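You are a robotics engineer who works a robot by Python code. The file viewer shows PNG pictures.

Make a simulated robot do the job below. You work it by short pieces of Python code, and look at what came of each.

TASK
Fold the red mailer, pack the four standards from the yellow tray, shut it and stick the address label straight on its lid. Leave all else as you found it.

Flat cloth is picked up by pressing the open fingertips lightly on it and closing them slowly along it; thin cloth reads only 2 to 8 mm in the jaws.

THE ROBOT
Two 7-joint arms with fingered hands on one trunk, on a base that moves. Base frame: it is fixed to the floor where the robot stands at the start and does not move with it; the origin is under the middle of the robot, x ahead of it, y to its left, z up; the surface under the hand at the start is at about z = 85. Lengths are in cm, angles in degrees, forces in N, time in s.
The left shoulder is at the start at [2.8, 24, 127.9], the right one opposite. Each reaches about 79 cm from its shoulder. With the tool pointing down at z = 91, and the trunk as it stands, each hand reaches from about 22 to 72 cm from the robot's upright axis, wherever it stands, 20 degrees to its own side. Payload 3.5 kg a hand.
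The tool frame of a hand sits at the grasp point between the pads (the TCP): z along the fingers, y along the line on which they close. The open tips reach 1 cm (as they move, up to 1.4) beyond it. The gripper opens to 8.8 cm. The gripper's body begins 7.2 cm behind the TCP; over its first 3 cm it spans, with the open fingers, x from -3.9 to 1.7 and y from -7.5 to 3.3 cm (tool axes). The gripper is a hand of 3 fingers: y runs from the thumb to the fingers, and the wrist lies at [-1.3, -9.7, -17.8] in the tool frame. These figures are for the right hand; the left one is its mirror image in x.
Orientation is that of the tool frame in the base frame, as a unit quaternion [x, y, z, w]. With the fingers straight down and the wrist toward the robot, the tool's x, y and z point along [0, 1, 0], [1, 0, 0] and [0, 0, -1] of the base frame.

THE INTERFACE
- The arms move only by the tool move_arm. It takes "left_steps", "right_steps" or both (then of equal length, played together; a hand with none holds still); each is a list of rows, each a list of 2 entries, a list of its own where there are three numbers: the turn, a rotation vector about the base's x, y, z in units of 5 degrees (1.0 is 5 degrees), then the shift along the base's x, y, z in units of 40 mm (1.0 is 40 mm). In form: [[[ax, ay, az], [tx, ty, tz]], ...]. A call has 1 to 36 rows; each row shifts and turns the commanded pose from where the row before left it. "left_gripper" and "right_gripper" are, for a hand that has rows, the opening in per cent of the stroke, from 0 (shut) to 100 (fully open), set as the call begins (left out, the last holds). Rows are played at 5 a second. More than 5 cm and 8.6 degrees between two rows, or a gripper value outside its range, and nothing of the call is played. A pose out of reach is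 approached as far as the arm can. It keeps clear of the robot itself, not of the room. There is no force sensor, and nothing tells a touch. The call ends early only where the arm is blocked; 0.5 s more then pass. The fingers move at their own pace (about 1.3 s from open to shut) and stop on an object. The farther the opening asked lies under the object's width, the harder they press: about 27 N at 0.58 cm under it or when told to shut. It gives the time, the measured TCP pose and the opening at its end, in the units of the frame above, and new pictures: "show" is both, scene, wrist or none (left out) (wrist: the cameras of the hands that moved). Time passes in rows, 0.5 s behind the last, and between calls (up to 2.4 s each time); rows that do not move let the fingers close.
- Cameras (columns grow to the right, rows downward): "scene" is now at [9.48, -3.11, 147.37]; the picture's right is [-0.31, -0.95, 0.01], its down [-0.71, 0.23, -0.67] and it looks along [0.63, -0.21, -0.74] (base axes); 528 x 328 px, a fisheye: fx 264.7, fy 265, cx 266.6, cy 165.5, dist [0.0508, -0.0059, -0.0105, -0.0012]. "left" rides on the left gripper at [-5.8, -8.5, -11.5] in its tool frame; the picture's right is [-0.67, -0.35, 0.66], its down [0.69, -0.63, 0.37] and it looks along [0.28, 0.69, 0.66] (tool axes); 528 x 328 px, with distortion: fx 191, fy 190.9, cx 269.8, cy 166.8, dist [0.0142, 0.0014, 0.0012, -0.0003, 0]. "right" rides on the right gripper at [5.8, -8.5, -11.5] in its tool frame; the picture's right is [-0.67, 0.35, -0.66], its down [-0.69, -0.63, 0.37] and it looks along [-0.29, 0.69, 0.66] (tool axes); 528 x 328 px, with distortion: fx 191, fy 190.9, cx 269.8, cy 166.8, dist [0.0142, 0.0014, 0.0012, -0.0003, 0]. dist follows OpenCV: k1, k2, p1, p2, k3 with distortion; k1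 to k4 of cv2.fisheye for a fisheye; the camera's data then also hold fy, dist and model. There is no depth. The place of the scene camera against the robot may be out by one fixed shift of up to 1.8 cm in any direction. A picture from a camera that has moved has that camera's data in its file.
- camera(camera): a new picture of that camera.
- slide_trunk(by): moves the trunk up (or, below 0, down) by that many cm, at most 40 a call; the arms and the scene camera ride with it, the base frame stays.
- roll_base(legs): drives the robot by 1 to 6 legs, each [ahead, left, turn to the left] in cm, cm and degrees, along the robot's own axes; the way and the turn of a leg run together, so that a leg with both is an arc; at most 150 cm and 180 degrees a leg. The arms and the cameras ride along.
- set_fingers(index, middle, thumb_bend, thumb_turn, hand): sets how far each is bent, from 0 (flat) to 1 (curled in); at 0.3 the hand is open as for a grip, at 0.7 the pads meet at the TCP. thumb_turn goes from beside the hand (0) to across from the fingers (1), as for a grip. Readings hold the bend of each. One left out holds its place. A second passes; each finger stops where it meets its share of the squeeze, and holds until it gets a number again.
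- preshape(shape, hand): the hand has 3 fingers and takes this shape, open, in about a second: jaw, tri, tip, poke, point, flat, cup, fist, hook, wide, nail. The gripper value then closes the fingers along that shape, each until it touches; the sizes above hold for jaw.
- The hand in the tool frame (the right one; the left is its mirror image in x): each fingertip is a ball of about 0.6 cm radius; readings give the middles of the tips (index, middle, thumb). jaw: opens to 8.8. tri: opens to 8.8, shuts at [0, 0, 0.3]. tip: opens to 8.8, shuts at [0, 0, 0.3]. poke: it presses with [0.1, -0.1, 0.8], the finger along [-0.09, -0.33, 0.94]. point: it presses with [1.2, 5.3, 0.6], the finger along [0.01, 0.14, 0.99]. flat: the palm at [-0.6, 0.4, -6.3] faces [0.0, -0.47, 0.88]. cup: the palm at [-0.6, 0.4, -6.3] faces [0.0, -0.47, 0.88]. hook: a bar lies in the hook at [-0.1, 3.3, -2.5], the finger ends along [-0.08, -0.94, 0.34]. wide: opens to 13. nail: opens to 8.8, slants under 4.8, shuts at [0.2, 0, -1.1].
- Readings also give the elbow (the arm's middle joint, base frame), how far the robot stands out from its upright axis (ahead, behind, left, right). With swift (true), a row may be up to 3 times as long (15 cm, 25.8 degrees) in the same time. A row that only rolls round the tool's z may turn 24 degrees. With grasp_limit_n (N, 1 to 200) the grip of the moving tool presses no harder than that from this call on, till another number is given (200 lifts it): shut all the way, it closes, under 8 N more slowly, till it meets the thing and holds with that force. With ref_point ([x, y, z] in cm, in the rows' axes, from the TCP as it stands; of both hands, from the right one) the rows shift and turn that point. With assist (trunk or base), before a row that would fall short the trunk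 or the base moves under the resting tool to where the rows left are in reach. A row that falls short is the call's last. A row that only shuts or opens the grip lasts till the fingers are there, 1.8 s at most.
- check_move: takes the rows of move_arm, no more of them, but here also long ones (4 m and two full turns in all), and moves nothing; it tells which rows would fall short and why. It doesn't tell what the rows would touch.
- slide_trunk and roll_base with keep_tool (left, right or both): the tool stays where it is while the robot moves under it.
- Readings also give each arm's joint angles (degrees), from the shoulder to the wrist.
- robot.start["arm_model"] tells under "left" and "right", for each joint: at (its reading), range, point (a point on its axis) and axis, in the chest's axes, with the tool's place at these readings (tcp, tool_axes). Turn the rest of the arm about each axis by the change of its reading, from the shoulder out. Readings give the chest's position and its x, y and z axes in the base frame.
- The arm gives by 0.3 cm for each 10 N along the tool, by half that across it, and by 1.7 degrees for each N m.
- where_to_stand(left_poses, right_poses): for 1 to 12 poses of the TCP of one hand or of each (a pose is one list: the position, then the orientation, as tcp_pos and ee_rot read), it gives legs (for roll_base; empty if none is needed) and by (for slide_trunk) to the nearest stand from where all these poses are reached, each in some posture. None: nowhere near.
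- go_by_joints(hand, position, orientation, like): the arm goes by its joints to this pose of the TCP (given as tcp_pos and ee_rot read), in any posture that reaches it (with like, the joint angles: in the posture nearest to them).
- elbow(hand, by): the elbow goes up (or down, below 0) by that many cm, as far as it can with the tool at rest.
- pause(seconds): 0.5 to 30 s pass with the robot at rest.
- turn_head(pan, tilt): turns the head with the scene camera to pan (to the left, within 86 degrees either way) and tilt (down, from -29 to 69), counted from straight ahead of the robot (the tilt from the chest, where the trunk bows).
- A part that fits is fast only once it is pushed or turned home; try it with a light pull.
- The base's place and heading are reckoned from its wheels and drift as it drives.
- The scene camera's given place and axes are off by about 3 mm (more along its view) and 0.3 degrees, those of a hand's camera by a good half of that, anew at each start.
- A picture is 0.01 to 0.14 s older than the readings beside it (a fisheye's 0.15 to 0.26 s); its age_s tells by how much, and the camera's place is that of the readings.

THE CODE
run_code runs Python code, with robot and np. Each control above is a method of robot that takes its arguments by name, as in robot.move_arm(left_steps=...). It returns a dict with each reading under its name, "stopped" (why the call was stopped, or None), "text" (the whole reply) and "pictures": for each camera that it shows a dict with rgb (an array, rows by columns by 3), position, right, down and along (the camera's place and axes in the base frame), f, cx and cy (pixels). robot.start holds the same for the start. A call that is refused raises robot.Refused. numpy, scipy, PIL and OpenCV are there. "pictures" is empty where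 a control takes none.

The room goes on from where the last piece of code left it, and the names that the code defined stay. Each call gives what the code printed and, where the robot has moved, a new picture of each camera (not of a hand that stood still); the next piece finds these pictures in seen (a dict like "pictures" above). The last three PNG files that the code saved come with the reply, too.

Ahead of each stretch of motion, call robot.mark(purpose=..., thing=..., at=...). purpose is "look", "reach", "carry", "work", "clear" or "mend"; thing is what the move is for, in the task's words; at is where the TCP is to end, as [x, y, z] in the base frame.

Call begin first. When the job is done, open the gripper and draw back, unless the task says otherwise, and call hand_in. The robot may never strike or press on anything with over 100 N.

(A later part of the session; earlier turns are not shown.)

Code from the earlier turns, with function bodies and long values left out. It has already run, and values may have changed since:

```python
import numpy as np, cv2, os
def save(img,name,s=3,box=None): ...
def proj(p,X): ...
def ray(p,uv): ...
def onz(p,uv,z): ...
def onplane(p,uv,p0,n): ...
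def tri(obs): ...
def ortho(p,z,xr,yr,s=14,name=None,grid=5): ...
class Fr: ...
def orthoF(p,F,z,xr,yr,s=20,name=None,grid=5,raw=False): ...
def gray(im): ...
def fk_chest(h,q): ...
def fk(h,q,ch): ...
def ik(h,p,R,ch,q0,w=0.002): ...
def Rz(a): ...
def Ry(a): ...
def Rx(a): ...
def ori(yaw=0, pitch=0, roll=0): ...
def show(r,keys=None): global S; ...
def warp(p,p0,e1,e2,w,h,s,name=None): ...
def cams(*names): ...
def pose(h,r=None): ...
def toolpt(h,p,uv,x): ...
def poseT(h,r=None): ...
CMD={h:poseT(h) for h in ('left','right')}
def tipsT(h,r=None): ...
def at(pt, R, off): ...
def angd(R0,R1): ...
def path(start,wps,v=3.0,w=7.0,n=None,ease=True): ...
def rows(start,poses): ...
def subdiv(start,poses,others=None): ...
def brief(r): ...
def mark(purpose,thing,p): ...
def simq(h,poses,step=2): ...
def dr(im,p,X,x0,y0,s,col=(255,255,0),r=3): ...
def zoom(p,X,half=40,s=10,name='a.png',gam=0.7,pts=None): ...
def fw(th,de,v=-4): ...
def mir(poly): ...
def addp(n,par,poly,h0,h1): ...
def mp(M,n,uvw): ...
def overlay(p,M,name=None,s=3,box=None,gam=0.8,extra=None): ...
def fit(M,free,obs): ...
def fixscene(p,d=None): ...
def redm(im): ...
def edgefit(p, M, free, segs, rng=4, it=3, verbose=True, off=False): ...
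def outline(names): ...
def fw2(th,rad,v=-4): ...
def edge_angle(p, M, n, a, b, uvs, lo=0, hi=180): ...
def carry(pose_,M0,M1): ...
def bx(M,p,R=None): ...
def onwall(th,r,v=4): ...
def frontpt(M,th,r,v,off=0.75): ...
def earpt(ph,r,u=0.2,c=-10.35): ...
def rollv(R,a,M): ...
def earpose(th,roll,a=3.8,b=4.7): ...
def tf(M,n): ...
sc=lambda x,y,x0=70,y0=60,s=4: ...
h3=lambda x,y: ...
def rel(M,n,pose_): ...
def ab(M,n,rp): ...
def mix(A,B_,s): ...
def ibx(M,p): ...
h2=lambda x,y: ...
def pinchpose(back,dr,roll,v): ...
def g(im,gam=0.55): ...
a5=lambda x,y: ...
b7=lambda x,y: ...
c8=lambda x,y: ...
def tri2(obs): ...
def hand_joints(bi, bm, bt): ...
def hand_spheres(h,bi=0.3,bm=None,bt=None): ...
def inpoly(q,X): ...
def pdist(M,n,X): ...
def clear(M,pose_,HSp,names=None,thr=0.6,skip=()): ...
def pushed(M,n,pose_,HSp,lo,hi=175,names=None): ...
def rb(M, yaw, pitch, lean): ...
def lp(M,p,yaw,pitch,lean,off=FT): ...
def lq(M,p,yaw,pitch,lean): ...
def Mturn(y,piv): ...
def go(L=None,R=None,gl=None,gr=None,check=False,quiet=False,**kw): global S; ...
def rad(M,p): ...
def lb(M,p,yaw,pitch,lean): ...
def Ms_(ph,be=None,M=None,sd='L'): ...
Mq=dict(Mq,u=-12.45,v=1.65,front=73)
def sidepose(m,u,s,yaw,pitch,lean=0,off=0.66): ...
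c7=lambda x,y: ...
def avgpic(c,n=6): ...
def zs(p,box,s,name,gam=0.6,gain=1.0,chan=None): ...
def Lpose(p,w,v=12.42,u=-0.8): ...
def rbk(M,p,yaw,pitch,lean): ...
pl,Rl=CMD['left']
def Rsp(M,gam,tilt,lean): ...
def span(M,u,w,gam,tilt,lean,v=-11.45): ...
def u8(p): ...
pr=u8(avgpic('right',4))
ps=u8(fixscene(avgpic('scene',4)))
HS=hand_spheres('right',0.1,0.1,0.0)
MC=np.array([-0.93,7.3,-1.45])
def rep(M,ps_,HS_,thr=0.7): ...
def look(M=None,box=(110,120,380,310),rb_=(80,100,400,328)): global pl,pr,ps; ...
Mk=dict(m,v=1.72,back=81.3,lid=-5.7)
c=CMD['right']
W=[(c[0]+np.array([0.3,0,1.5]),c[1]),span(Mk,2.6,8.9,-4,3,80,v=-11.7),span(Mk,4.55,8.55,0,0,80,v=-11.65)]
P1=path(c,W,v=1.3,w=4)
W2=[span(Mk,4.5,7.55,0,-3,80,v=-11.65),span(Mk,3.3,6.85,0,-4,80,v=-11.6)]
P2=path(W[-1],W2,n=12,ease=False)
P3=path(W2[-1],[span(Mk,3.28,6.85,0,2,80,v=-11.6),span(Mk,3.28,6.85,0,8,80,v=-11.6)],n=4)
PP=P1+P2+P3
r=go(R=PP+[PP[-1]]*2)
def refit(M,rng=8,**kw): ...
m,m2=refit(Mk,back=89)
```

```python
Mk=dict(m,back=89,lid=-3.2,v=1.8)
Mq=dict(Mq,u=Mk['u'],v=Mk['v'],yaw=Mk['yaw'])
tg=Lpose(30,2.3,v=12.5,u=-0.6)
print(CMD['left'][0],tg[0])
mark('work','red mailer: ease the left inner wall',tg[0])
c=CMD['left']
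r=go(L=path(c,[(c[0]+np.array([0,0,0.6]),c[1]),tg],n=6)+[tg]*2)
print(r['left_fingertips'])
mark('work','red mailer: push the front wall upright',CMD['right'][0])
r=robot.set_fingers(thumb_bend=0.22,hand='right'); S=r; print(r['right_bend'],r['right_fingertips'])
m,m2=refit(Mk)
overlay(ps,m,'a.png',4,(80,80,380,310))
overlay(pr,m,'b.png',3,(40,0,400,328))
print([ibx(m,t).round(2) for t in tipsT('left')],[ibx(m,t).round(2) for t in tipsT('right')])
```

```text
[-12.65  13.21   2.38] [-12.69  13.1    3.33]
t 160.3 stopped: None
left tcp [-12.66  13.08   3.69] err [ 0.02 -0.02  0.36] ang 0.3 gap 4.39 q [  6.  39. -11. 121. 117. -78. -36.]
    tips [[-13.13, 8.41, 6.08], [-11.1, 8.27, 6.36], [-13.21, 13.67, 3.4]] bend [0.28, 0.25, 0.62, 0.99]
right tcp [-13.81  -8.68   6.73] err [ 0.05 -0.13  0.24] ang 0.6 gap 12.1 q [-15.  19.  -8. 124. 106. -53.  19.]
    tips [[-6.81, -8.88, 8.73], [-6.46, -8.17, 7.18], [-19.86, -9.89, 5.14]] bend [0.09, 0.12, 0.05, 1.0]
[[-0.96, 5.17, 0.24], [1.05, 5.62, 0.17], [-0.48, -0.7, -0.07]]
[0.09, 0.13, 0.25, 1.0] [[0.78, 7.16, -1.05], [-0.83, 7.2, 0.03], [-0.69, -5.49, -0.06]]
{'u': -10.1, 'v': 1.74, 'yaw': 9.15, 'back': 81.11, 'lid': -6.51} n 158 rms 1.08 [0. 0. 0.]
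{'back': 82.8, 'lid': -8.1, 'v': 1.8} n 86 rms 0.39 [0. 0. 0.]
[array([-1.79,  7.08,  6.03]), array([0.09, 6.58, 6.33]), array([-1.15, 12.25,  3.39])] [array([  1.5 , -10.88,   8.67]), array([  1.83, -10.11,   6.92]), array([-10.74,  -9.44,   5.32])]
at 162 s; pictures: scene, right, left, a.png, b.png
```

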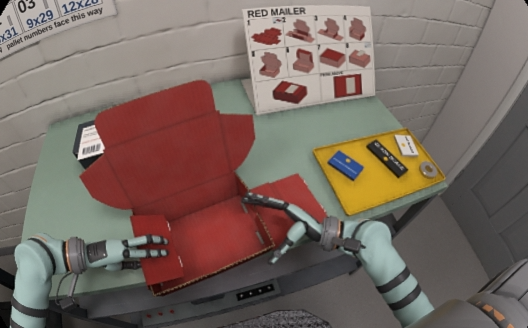

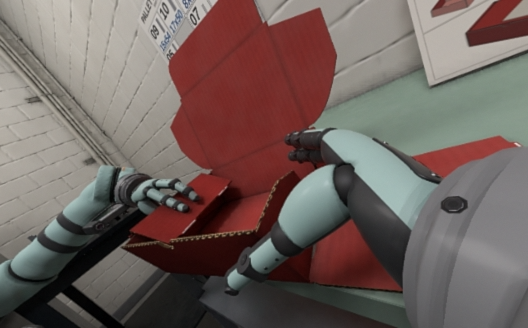

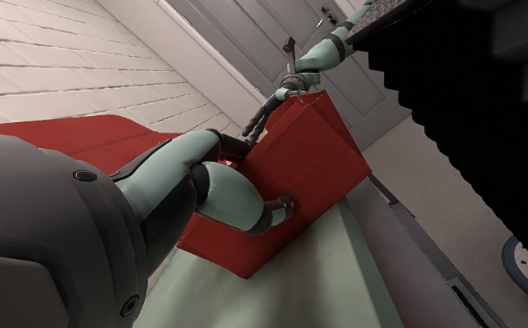

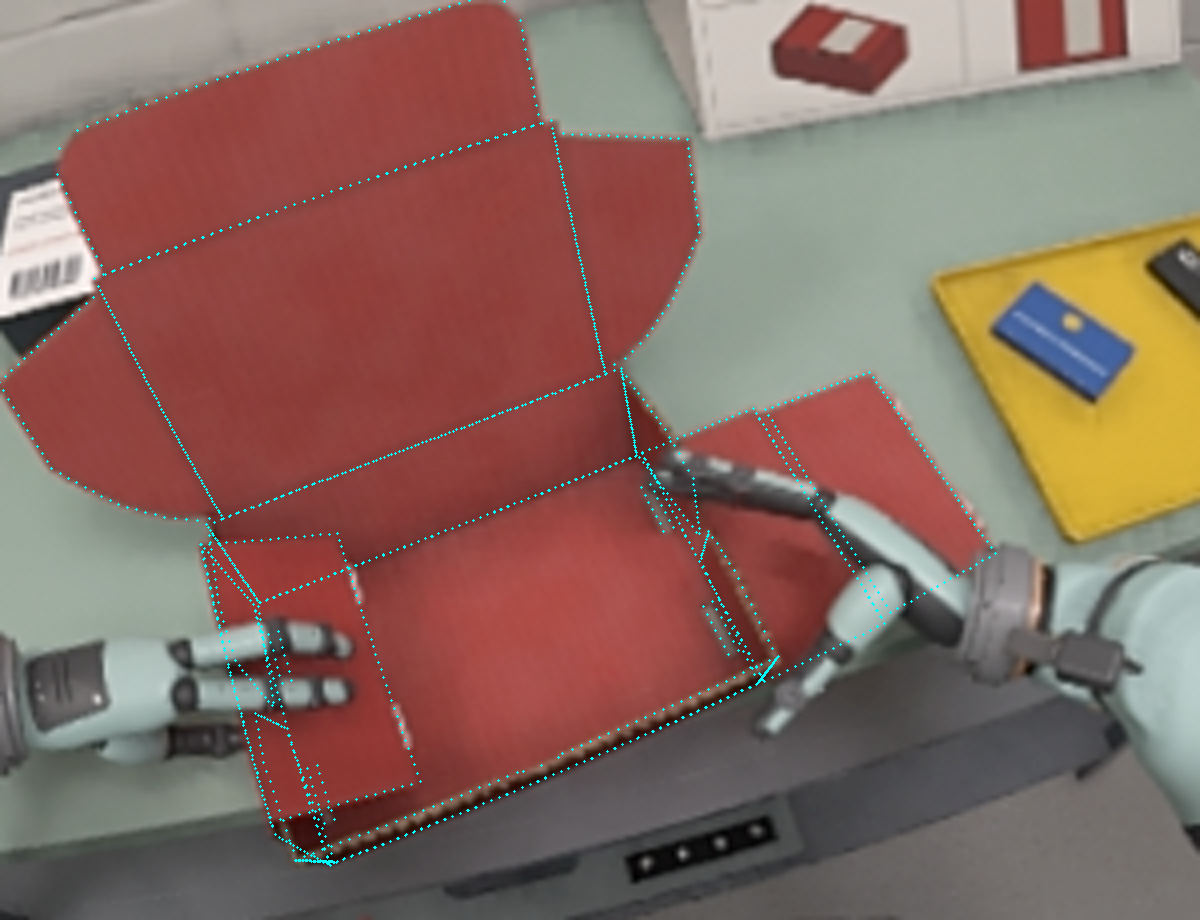

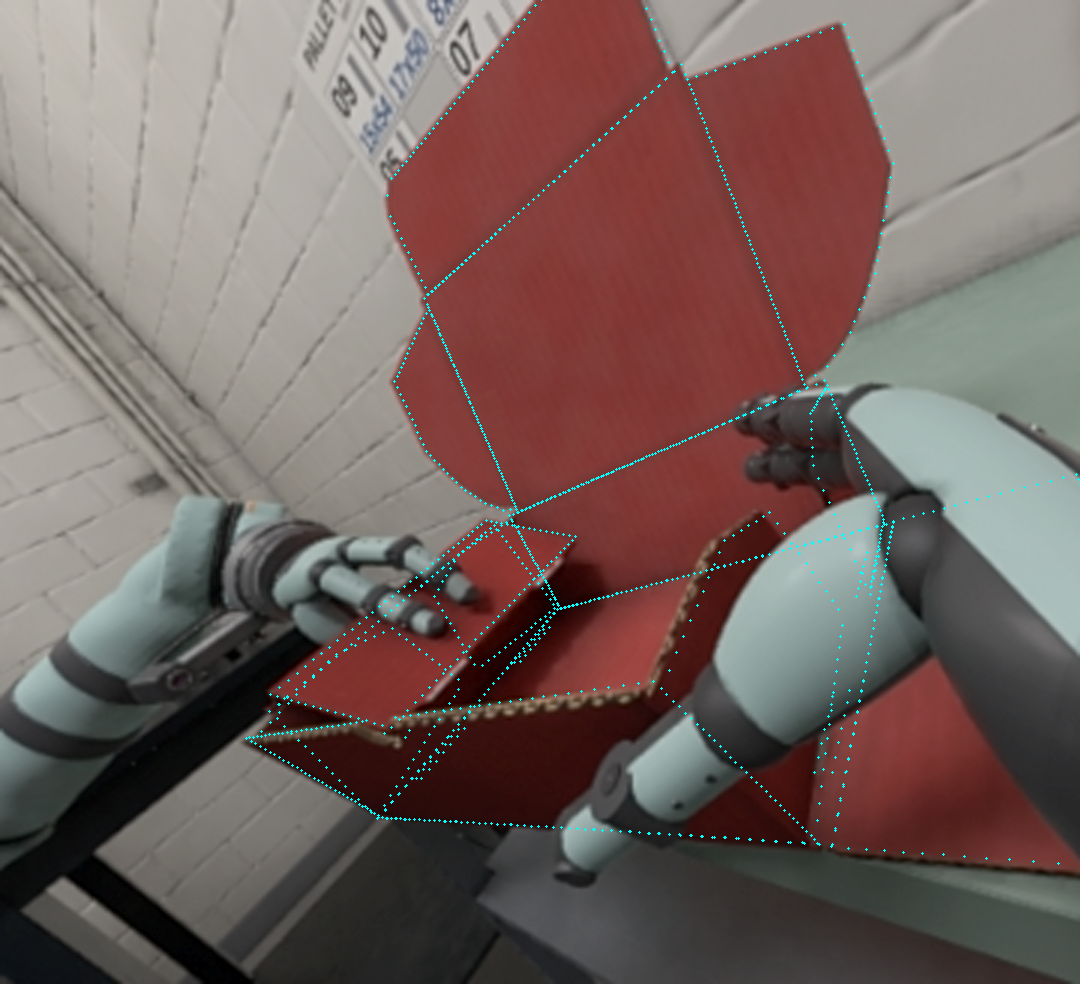

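```python
Mk=dict(m,back=82,lid=-7.3,v=1.77,ebR=84,efR=90)
def ears(M,u,w,tilt=5,lean=80,v=-11.5,gam=0): return at(bx(M,(u,v,w)),Rsp(M,gam,tilt,lean),np.array([-0.45,0,-1.0]))
c=CMD['right']
H=ears(Mk,0.1,8.7)
PP=path(c,[(c[0]+np.array([0,0,1.4]),c[1]),H],v=1.0,w=4)
HSw=hand_spheres('right',0.22,0.22,0.2)
for i,q in enumerate(PP): print(i,ibx(Mk,q[0]).round(2),clear(Mk,q,HSw,thr=0.3))
mark('mend','red mailer: hold both right ears from above',H[0])
r=robot.preshape(shape='wide',hand='right'); S=r; print(r['right_fingertips'])
r=go(R=PP+[H],gr=78)
print(r['right_fingertips'])
m,m2=refit(Mk)
overlay(ps,m,'a.png',6,(190,150,360,310))
overlay(pr,m,'b.png',3,(40,0,400,328))
print([ibx(m,t).round(2) for t in tipsT('left')],[ibx(m,t).round(2) for t in tipsT('right')])
```

```text
0 [-5.36 -9.59  7.13] []
1 [-5.36 -9.59  7.77] []
2 [-5.28 -9.6   8.1 ] []
3 [-4.86 -9.67  8.4 ] []
4 [-4.04 -9.8   8.66] ['front/thumbD 0.20']
5 [-2.94 -9.97  8.83] []
6 [ -1.82 -10.14   8.92] []
7 [ -0.81 -10.3    8.96] []
8 [  0.08 -10.44   8.97] []
[[0.49, 6.99, -1.31], [-0.9, 7.03, -1.03], [-0.06, -6.97, -1.24]]
t 165.5 stopped: None
left tcp [-12.64  13.07   3.69] err [ 0.05 -0.04  0.36] ang 0.3 gap 4.31 q [  6.  39. -11. 121. 117. -78. -36.]
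    tips [[-12.99, 8.45, 6.05], [-11.06, 8.26, 6.35], [-13.19, 13.65, 3.4]] bend [0.28, 0.25, 0.62, 0.98]
right tcp [-8.29 -8.6   9.02] err [ 0.07 -0.07  0.05] ang 0.3 gap 10.2 q [ -2.  24.  -8. 120. 104. -55.  33.]
    tips [[-2.86, -7.72, 9.96], [-2.72, -7.98, 8.61], [-13.88, -9.81, 8.56]] bend [0.26, 0.26, 0.01, 0.99]
[[0.46, 5.56, -0.05], [-0.92, 5.55, -0.1], [-0.03, -5.72, -0.33]]
{'u': -10.11, 'v': 1.93, 'yaw': 8.67, 'back': 81.27, 'lid': -6.66} n 137 rms 1.34 [0. 0. 0.]
{'back': 83.83, 'lid': -8.77, 'v': 1.61} n 88 rms 0.85 [0. 0. 0.]
[array([-1.86,  6.89,  6.05]), array([0.02, 6.4 , 6.35]), array([-1.27, 12.06,  3.4 ])] [array([  5.71, -10.63,   9.96]), array([  5.82, -10.91,   8.61]), array([ -5.49, -11.03,   8.56])]
at 165 s; pictures: scene, right, a.png, b.png
```

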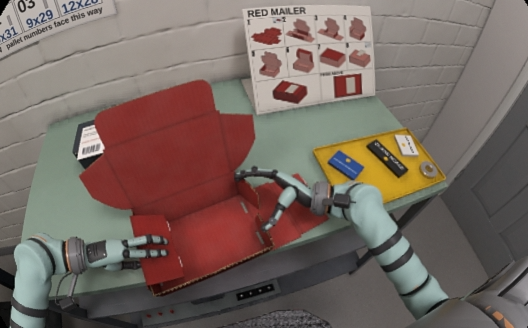

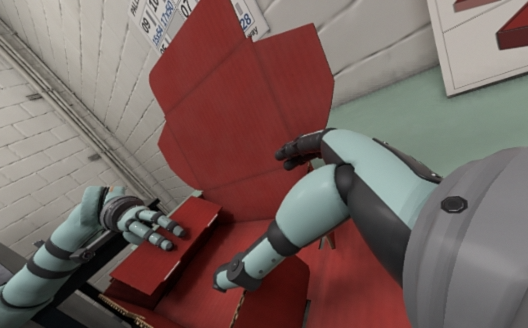

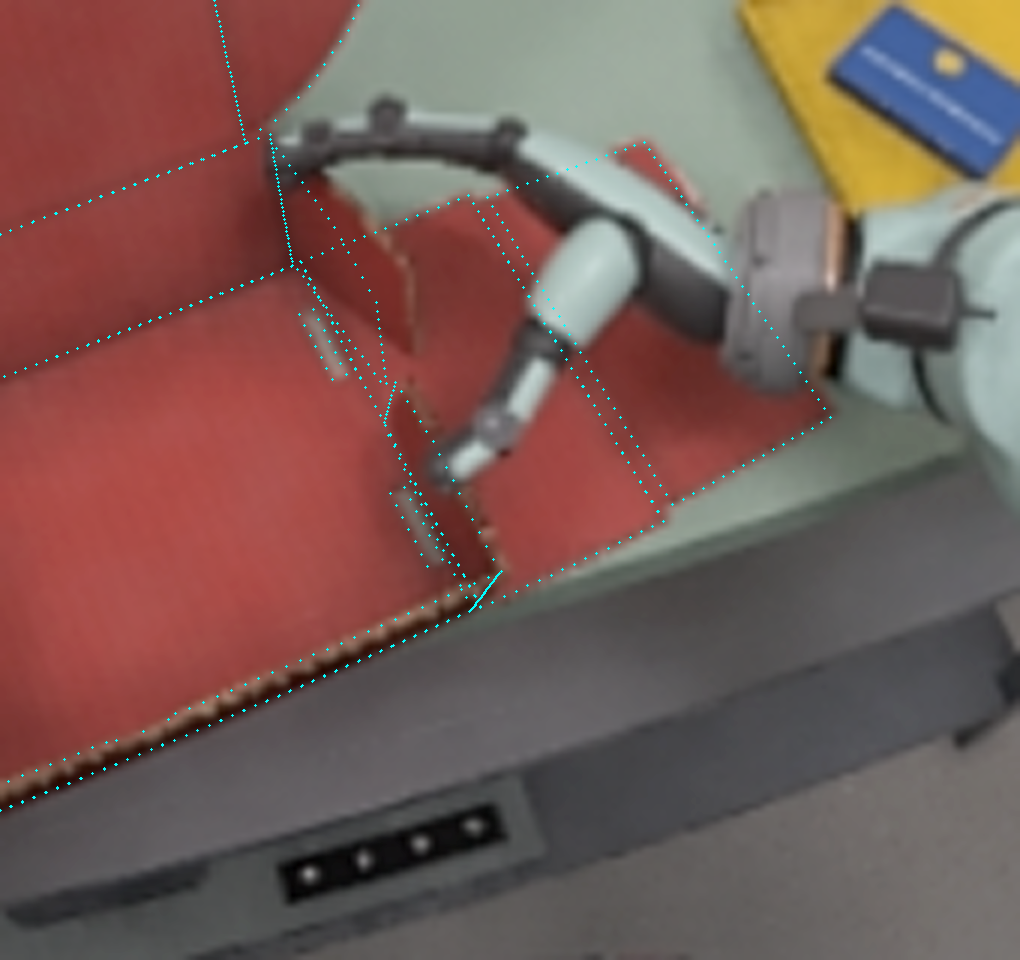

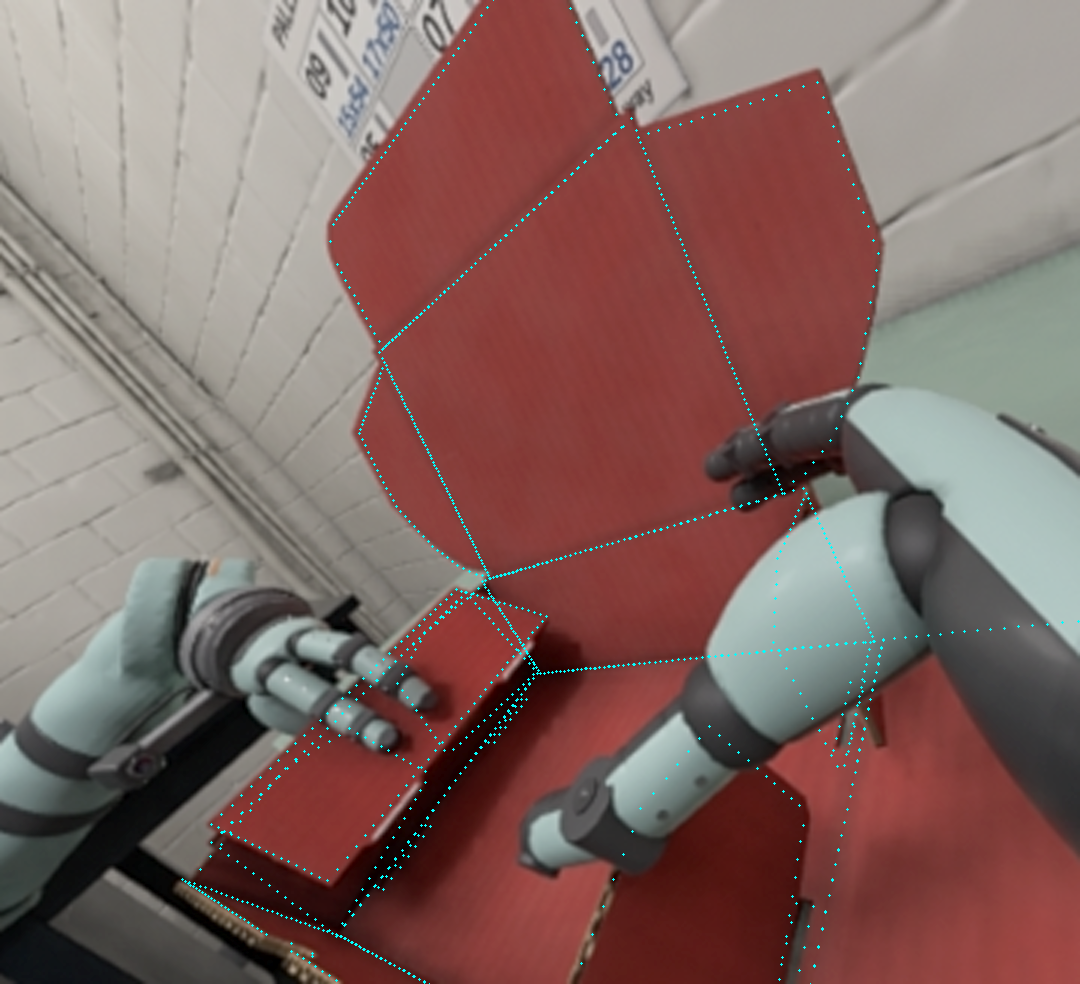

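```python
Mk=dict(Mk,u=-10.1,v=1.77,yaw=9.0,ebR=74)
A=ears(Mk,0.05,8.4,4,v=-10.9); B=ears(Mk,0.05,7.25,3,v=-10.9); C=ears(Mk,0.05,7.08,3,v=-10.95); Dd=ears(Mk,0.05,7.0,3,v=-11.0)
mark('work','red mailer: draw both walls upright by the right ears',Dd[0])
r=go(R=path(CMD['right'],[A,B],n=6),quiet=True); print(r['right_fingertips'],[ibx(Mk,t).round(2) for t in tipsT('right')])
r=go(R=path(B,[C],n=2),gr=69,quiet=True); print(r['right_fingertips'],[ibx(Mk,t).round(2) for t in tipsT('right')])
r=go(R=path(C,[Dd],n=2)+[Dd],gr=60); print(r['right_fingertips'],[ibx(Mk,t).round(2) for t in tipsT('right')])
m,m2=refit(Mk,back=89,lid=-4); m['front']=89
overlay(ps,m,'a.png',5,(110,150,360,310))
overlay(pr,m,'b.png',3,(40,0,400,328))
overlay(pl,m,'c.png',4,(150,40,420,300))
```

```text
[[0.46, 5.56, -0.05], [-0.74, 5.66, -0.11], [0.16, -5.66, -0.28]] [array([ 5.29, -9.95,  8.52]), array([  5.46, -10.21,   7.35]), array([ -5.89, -10.21,   7.58])]
[[0.54, 3.43, 0.56], [-0.78, 4.47, 0.33], [0.24, -2.88, 0.54]] [array([ 3.3 , -9.39,  8.33]), array([ 4.41, -9.85,  7.13]), array([-2.98, -9.45,  7.67])]
t 168.9 stopped: None
left tcp [-12.64  13.08   3.67] err [ 0.04 -0.03  0.34] ang 0.3 gap 4.29 q [  6.  39. -11. 121. 117. -78. -36.]
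    tips [[-13.0, 8.46, 6.03], [-11.06, 8.27, 6.33], [-13.23, 13.56, 3.51]] bend [0.28, 0.25, 0.62, 0.98]
right tcp [-8.61 -8.18  7.66] err [-0.1  -0.14  0.39] ang 0.4 gap 7.44 q [ -2.  23.  -9. 118. 103. -55.  32.]
    tips [[-5.47, -7.0, 8.21], [-4.44, -7.3, 7.26], [-11.17, -8.12, 7.58]] bend [0.42, 0.37, 0.62, 0.99]
[[0.47, 3.31, 0.61], [-0.6, 4.22, 0.34], [0.15, -2.52, 0.44]] [array([ 3.2 , -9.38,  8.21]), array([ 4.17, -9.84,  7.26]), array([-2.6 , -9.6 ,  7.58])]
{'u': -10.14, 'v': 1.78, 'yaw': 9.02, 'back': 85.92, 'lid': -5.92} n 139 rms 1.24 [0. 0. 0.]
{'back': 87.22, 'lid': -5.04, 'v': 1.58} n 74 rms 1.43 [0. 0. 0.]
at 169 s; pictures: scene, right, a.png, b.png, c.png
```

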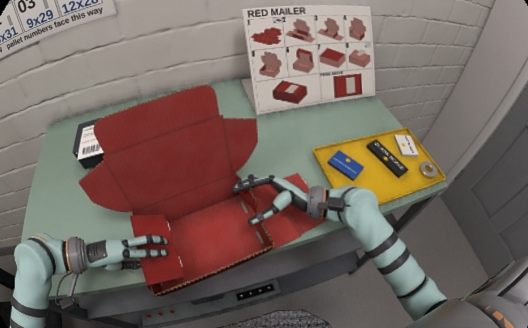

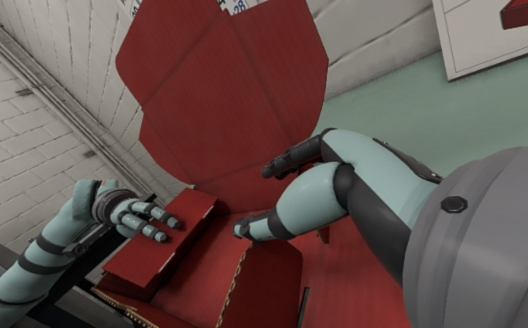

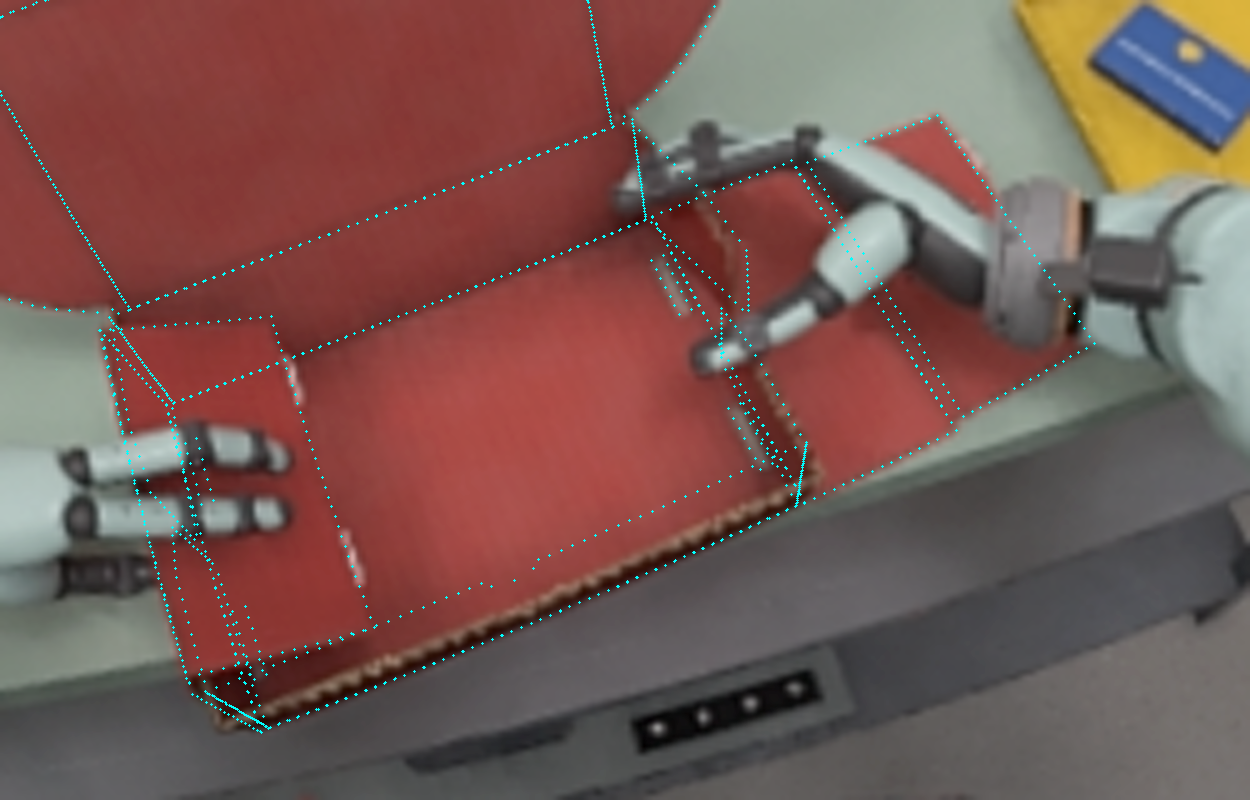

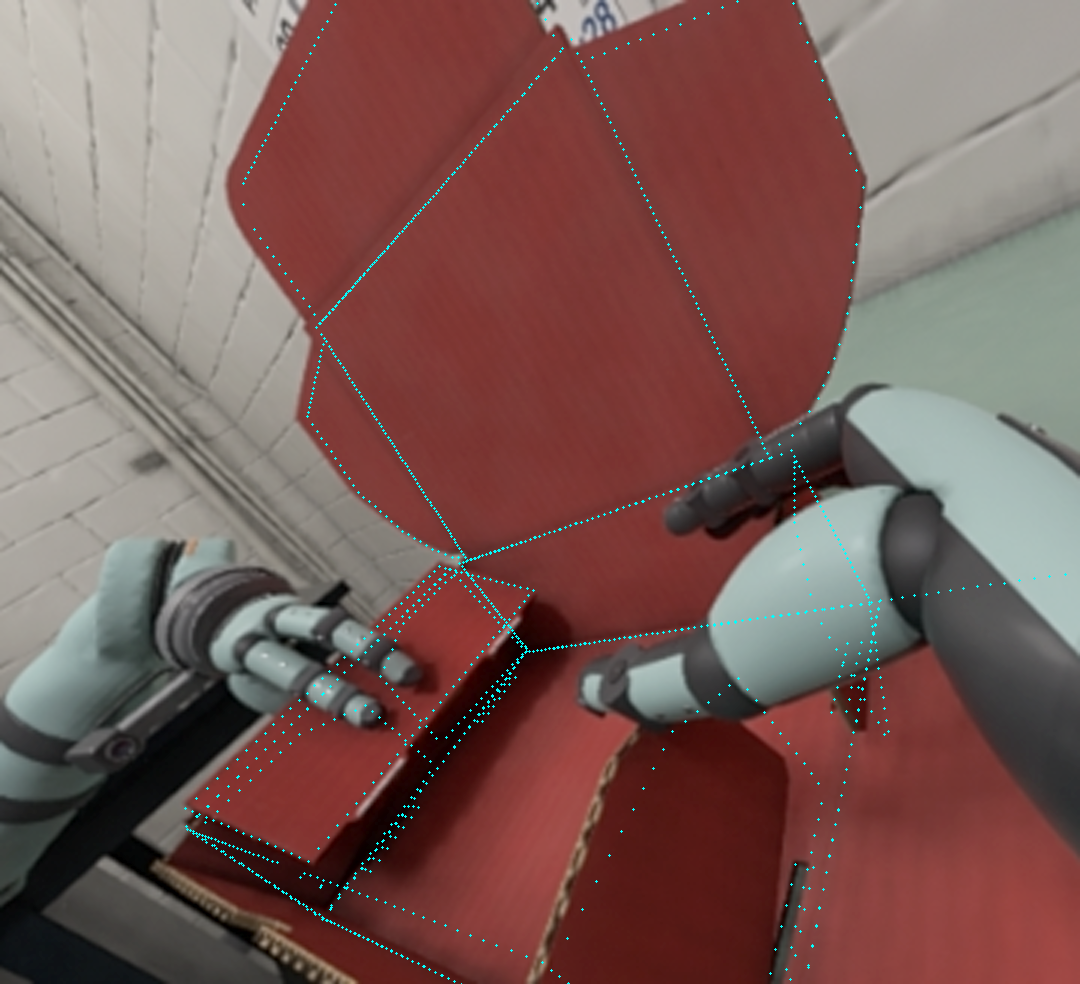

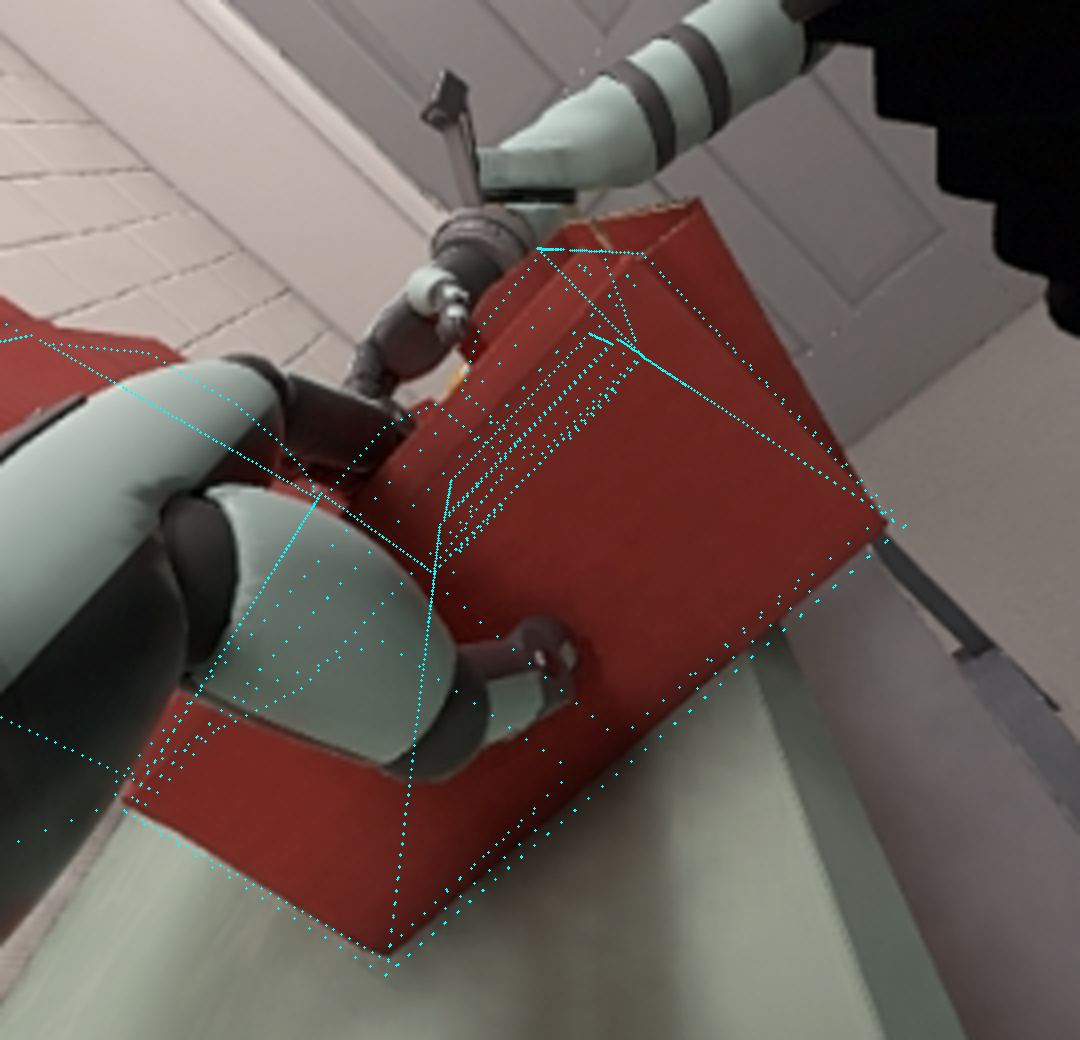

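```python
Mk=dict(m,back=86.5,lid=-5.5,v=1.72,front=79,ebR=80)
Mq=dict(Mq,u=Mk['u'],v=Mk['v'],yaw=Mk['yaw'])
tg=Lpose(41,2.8,v=12.5,u=-0.7)
HL=hand_spheres('left',0.25,0.25,0.62)
print(clear(dict(Mk,inL=82),tg,HL,thr=0.5))
mark('mend','red mailer: free the left inner wall from the front ear',tg[0])
r=go(L=path(CMD['left'],[tg],n=5)+[tg]*2)
print(r['left_fingertips'],r['right_fingertips'])
m,m2=refit(Mk); m['front']=79; m['inL']=82
print([ibx(m,t).round(2) for t in tipsT('left')],[ibx(m,t).round(2) for t in tipsT('right')])
overlay(ps,m,'a.png',5,(110,150,360,310))
overlay(pr,m,'b.png',3,(40,0,400,328))
overlay(pl,m,'c.png',4,(150,40,420,300))
```

```text
['sideL/thumbD 0.20', 'inL/indexD -0.43']
t 170.4 stopped: None
left tcp [-12.56  13.15   4.1 ] err [0.   0.04 0.08] ang 0.2 gap 3.81 q [  1.  34.  -7. 118. 124. -76. -46.]
    tips [[-12.93, 9.3, 7.03], [-10.83, 9.01, 7.65], [-13.22, 13.59, 3.83]] bend [0.31, 0.25, 0.62, 0.98]
right tcp [-8.61 -8.11  7.7 ] err [-0.1  -0.07  0.43] ang 0.2 gap 7.74 q [ -2.  23.  -9. 118. 103. -55.  33.]
    tips [[-4.41, -6.96, 8.3], [-4.13, -7.17, 7.19], [-12.72, -8.27, 7.74]] bend [0.35, 0.35, 0.35, 0.97]
[[-0.98, 4.75, 0.23], [1.05, 5.62, 0.17], [-0.58, -0.58, -0.14]] [[0.43, 4.35, 0.41], [-0.72, 4.54, 0.36], [0.35, -4.08, 0.42]]
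{'u': -10.04, 'v': 1.65, 'yaw': 8.37, 'back': 85.47, 'lid': -6.78} n 140 rms 1.28 [0. 0. 0.]
{'back': 86.71, 'lid': -7.58, 'v': 1.41} n 69 rms 1.24 [0. 0. 0.]
[array([-1.75,  7.99,  7.03]), array([0.29, 7.4 , 7.65]), array([-1.41, 12.27,  3.83])] [array([ 4.31, -9.34,  8.3 ]), array([ 4.57, -9.59,  7.19]), array([-4.1 , -9.43,  7.74])]
at 170 s; pictures: scene, right, left, a.png, b.png, c.png
```

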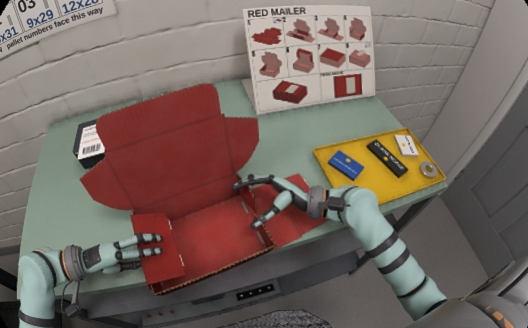

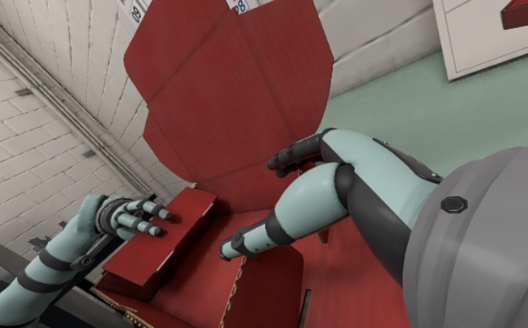

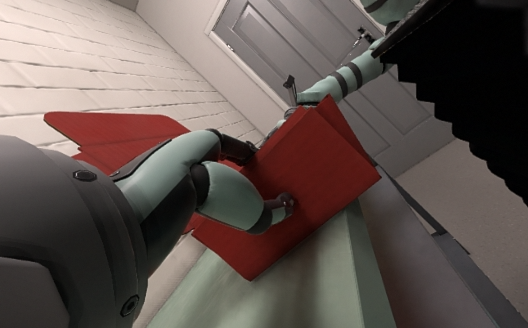

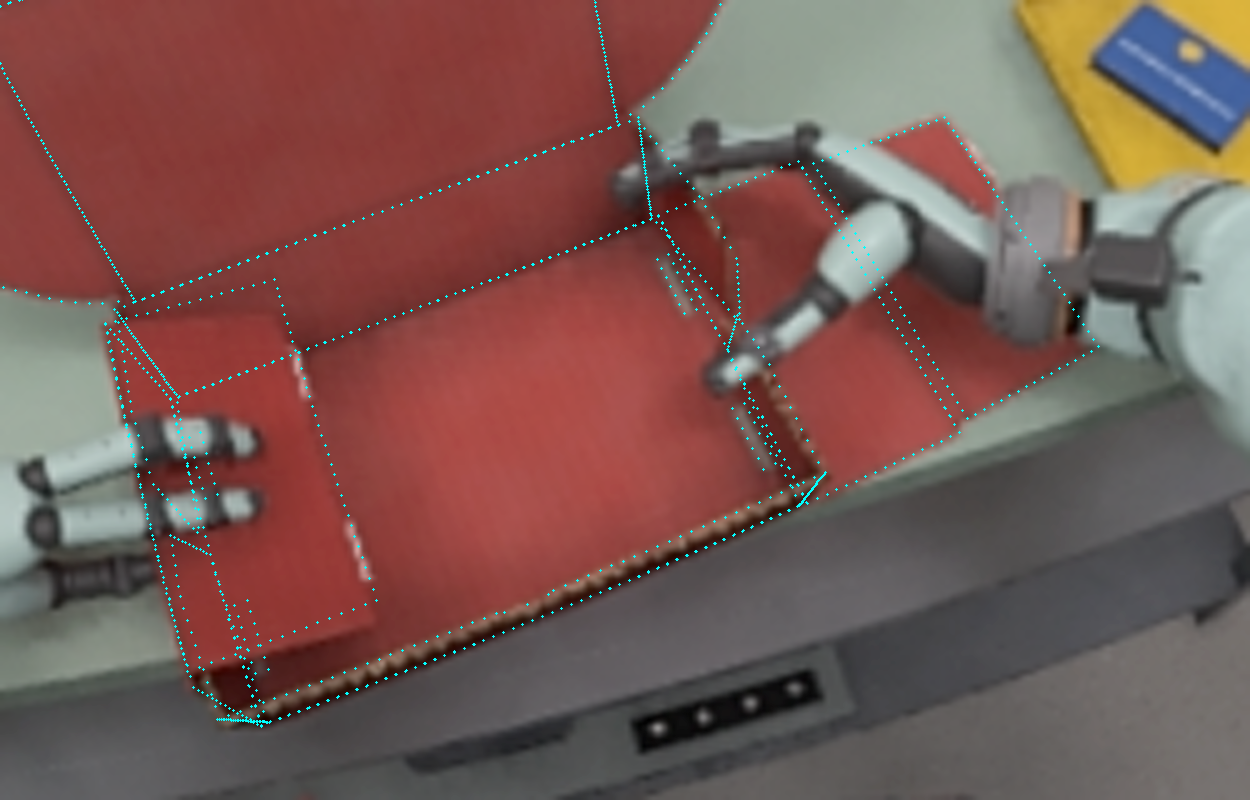

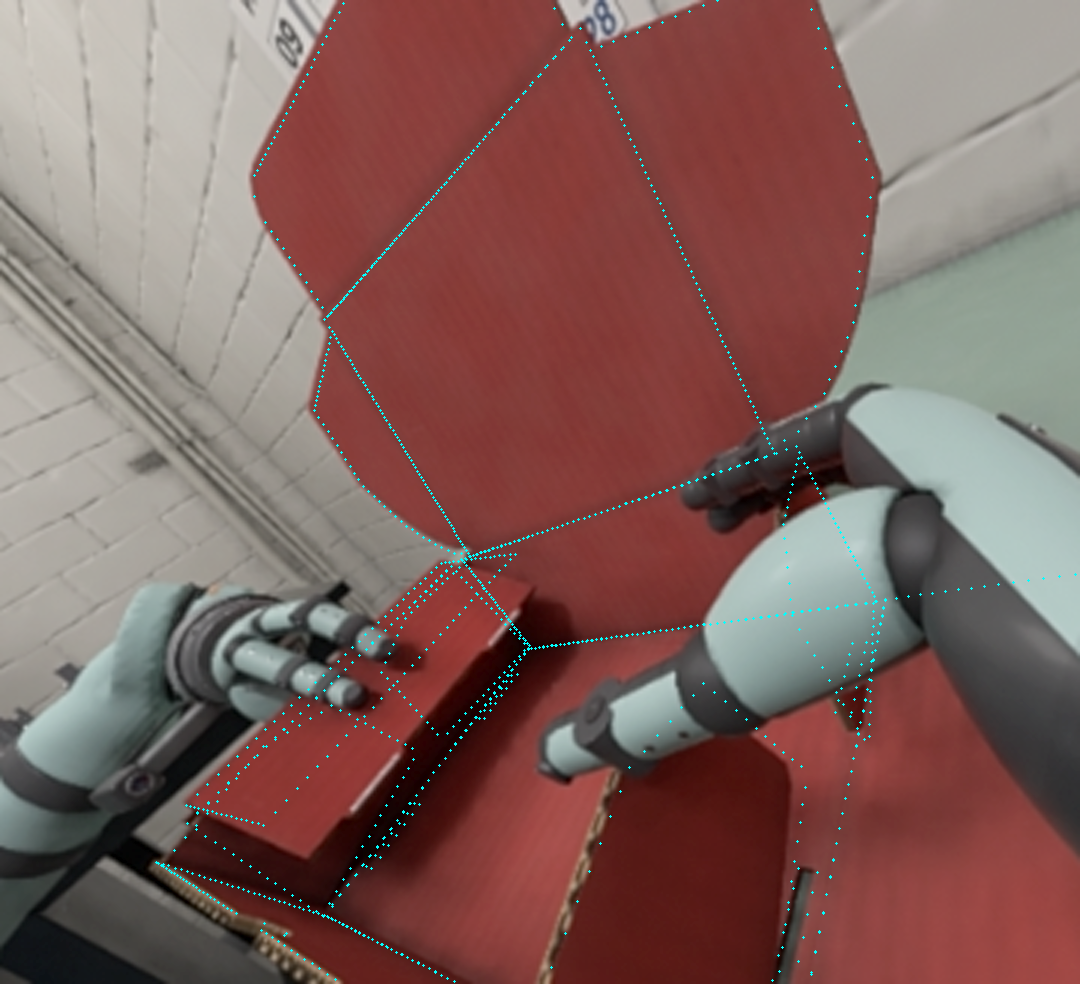

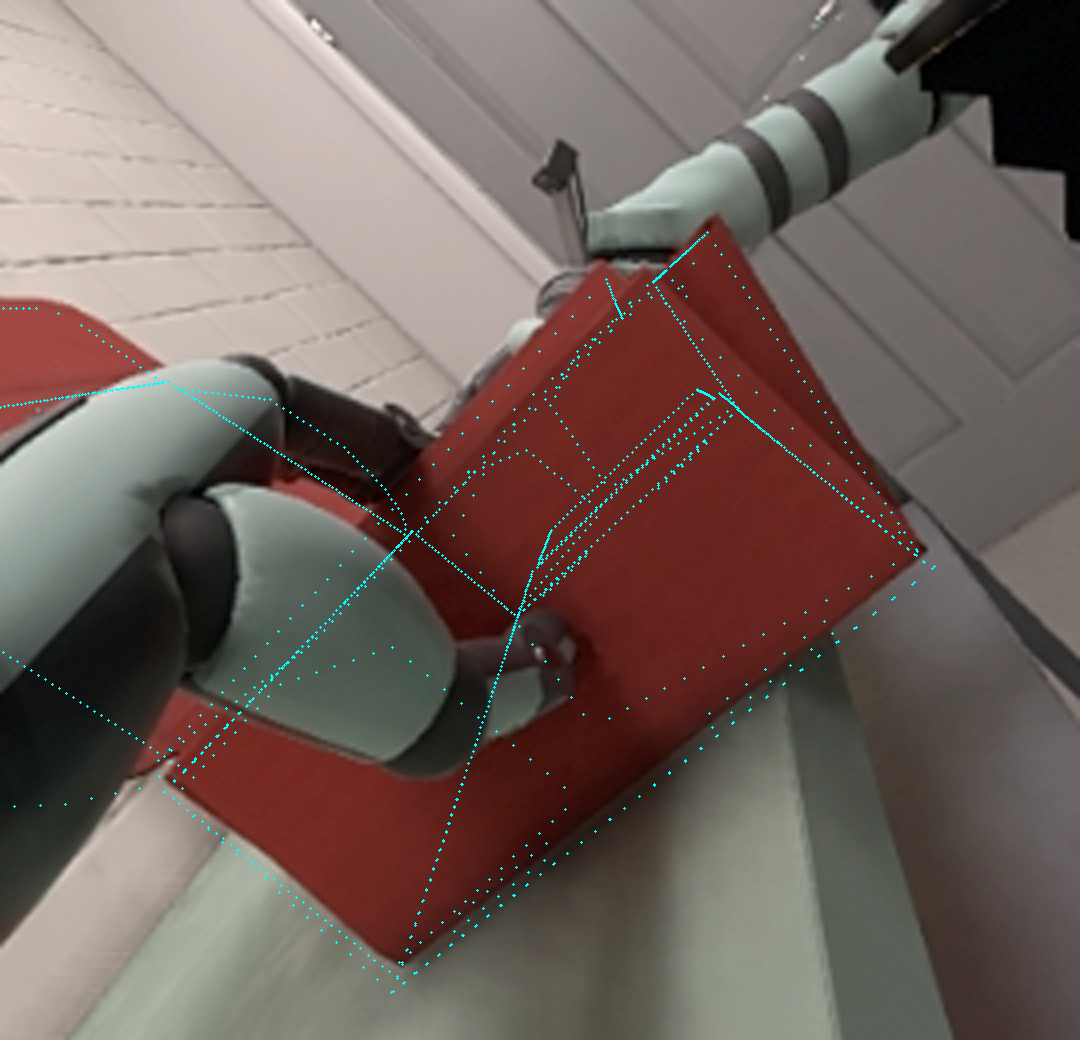

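```python
Mk=dict(m,back=86,lid=-7,v=1.6,front=79,inL=97)
c=CMD['right']
tg=at(c[0]+c[1]@np.array([-0.7,5,-1.5])+np.array([0,0,-0.1]),Rz(9)@Ry(-2.0)@Rz(-9)@c[1],np.array([-0.7,5,-1.5]))
print(tg[0]-c[0])
mark('work','red mailer: draw both walls upright by the right ears',tg[0])
r=go(R=path(c,[tg],n=4)+[tg]*3,gr=47,grasp_limit_n=4)
print(r['right_fingertips'])
m,m2=refit(Mk); m['front']=85
print([ibx(m,t).round(2) for t in tipsT('left')],[ibx(m,t).round(2) for t in tipsT('right')])
overlay(ps,m,'a.png',5,(110,150,360,310))
overlay(pr,m,'b.png',3,(40,0,400,328))
overlay(pl,m,'c.png',4,(150,40,420,300))
```

```text
[-0.   -0.   -0.28]
t 171.9 stopped: None
left tcp [-12.58  13.17   4.1 ] err [-0.02  0.05  0.08] ang 0.2 gap 3.81 q [  1.  34.  -7. 118. 124. -76. -46.]
    tips [[-12.96, 9.32, 7.03], [-10.86, 9.02, 7.65], [-13.23, 13.6, 3.83]] bend [0.32, 0.25, 0.62, 0.98]
right tcp [-8.5  -8.12  7.59] err [ 0.01 -0.08  0.6 ] ang 0.2 gap 7.36 q [ -2.  22.  -9. 118. 105. -55.  29.]
    tips [[-4.68, -7.05, 8.32], [-4.06, -7.18, 7.33], [-11.83, -8.12, 7.66]] bend [0.38, 0.36, 0.39, 0.96]
[[0.45, 3.99, 0.4], [-0.61, 4.49, 0.36], [0.45, -3.27, 0.44]]
{'u': -10.04, 'v': 1.64, 'yaw': 8.36, 'back': 85.9, 'lid': -6.73} n 141 rms 1.14 [0. 0. 0.]
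{'back': 87.37, 'lid': -7.95, 'v': 1.48} n 70 rms 1.05 [0. 0. 0.]
[array([-1.77,  8.03,  7.03]), array([0.27, 7.43, 7.65]), array([-1.42, 12.31,  3.83])] [array([ 4.04, -9.37,  8.32]), array([ 4.63, -9.59,  7.33]), array([-3.19, -9.39,  7.66])]
at 172 s; pictures: scene, right, a.png, b.png, c.png
```

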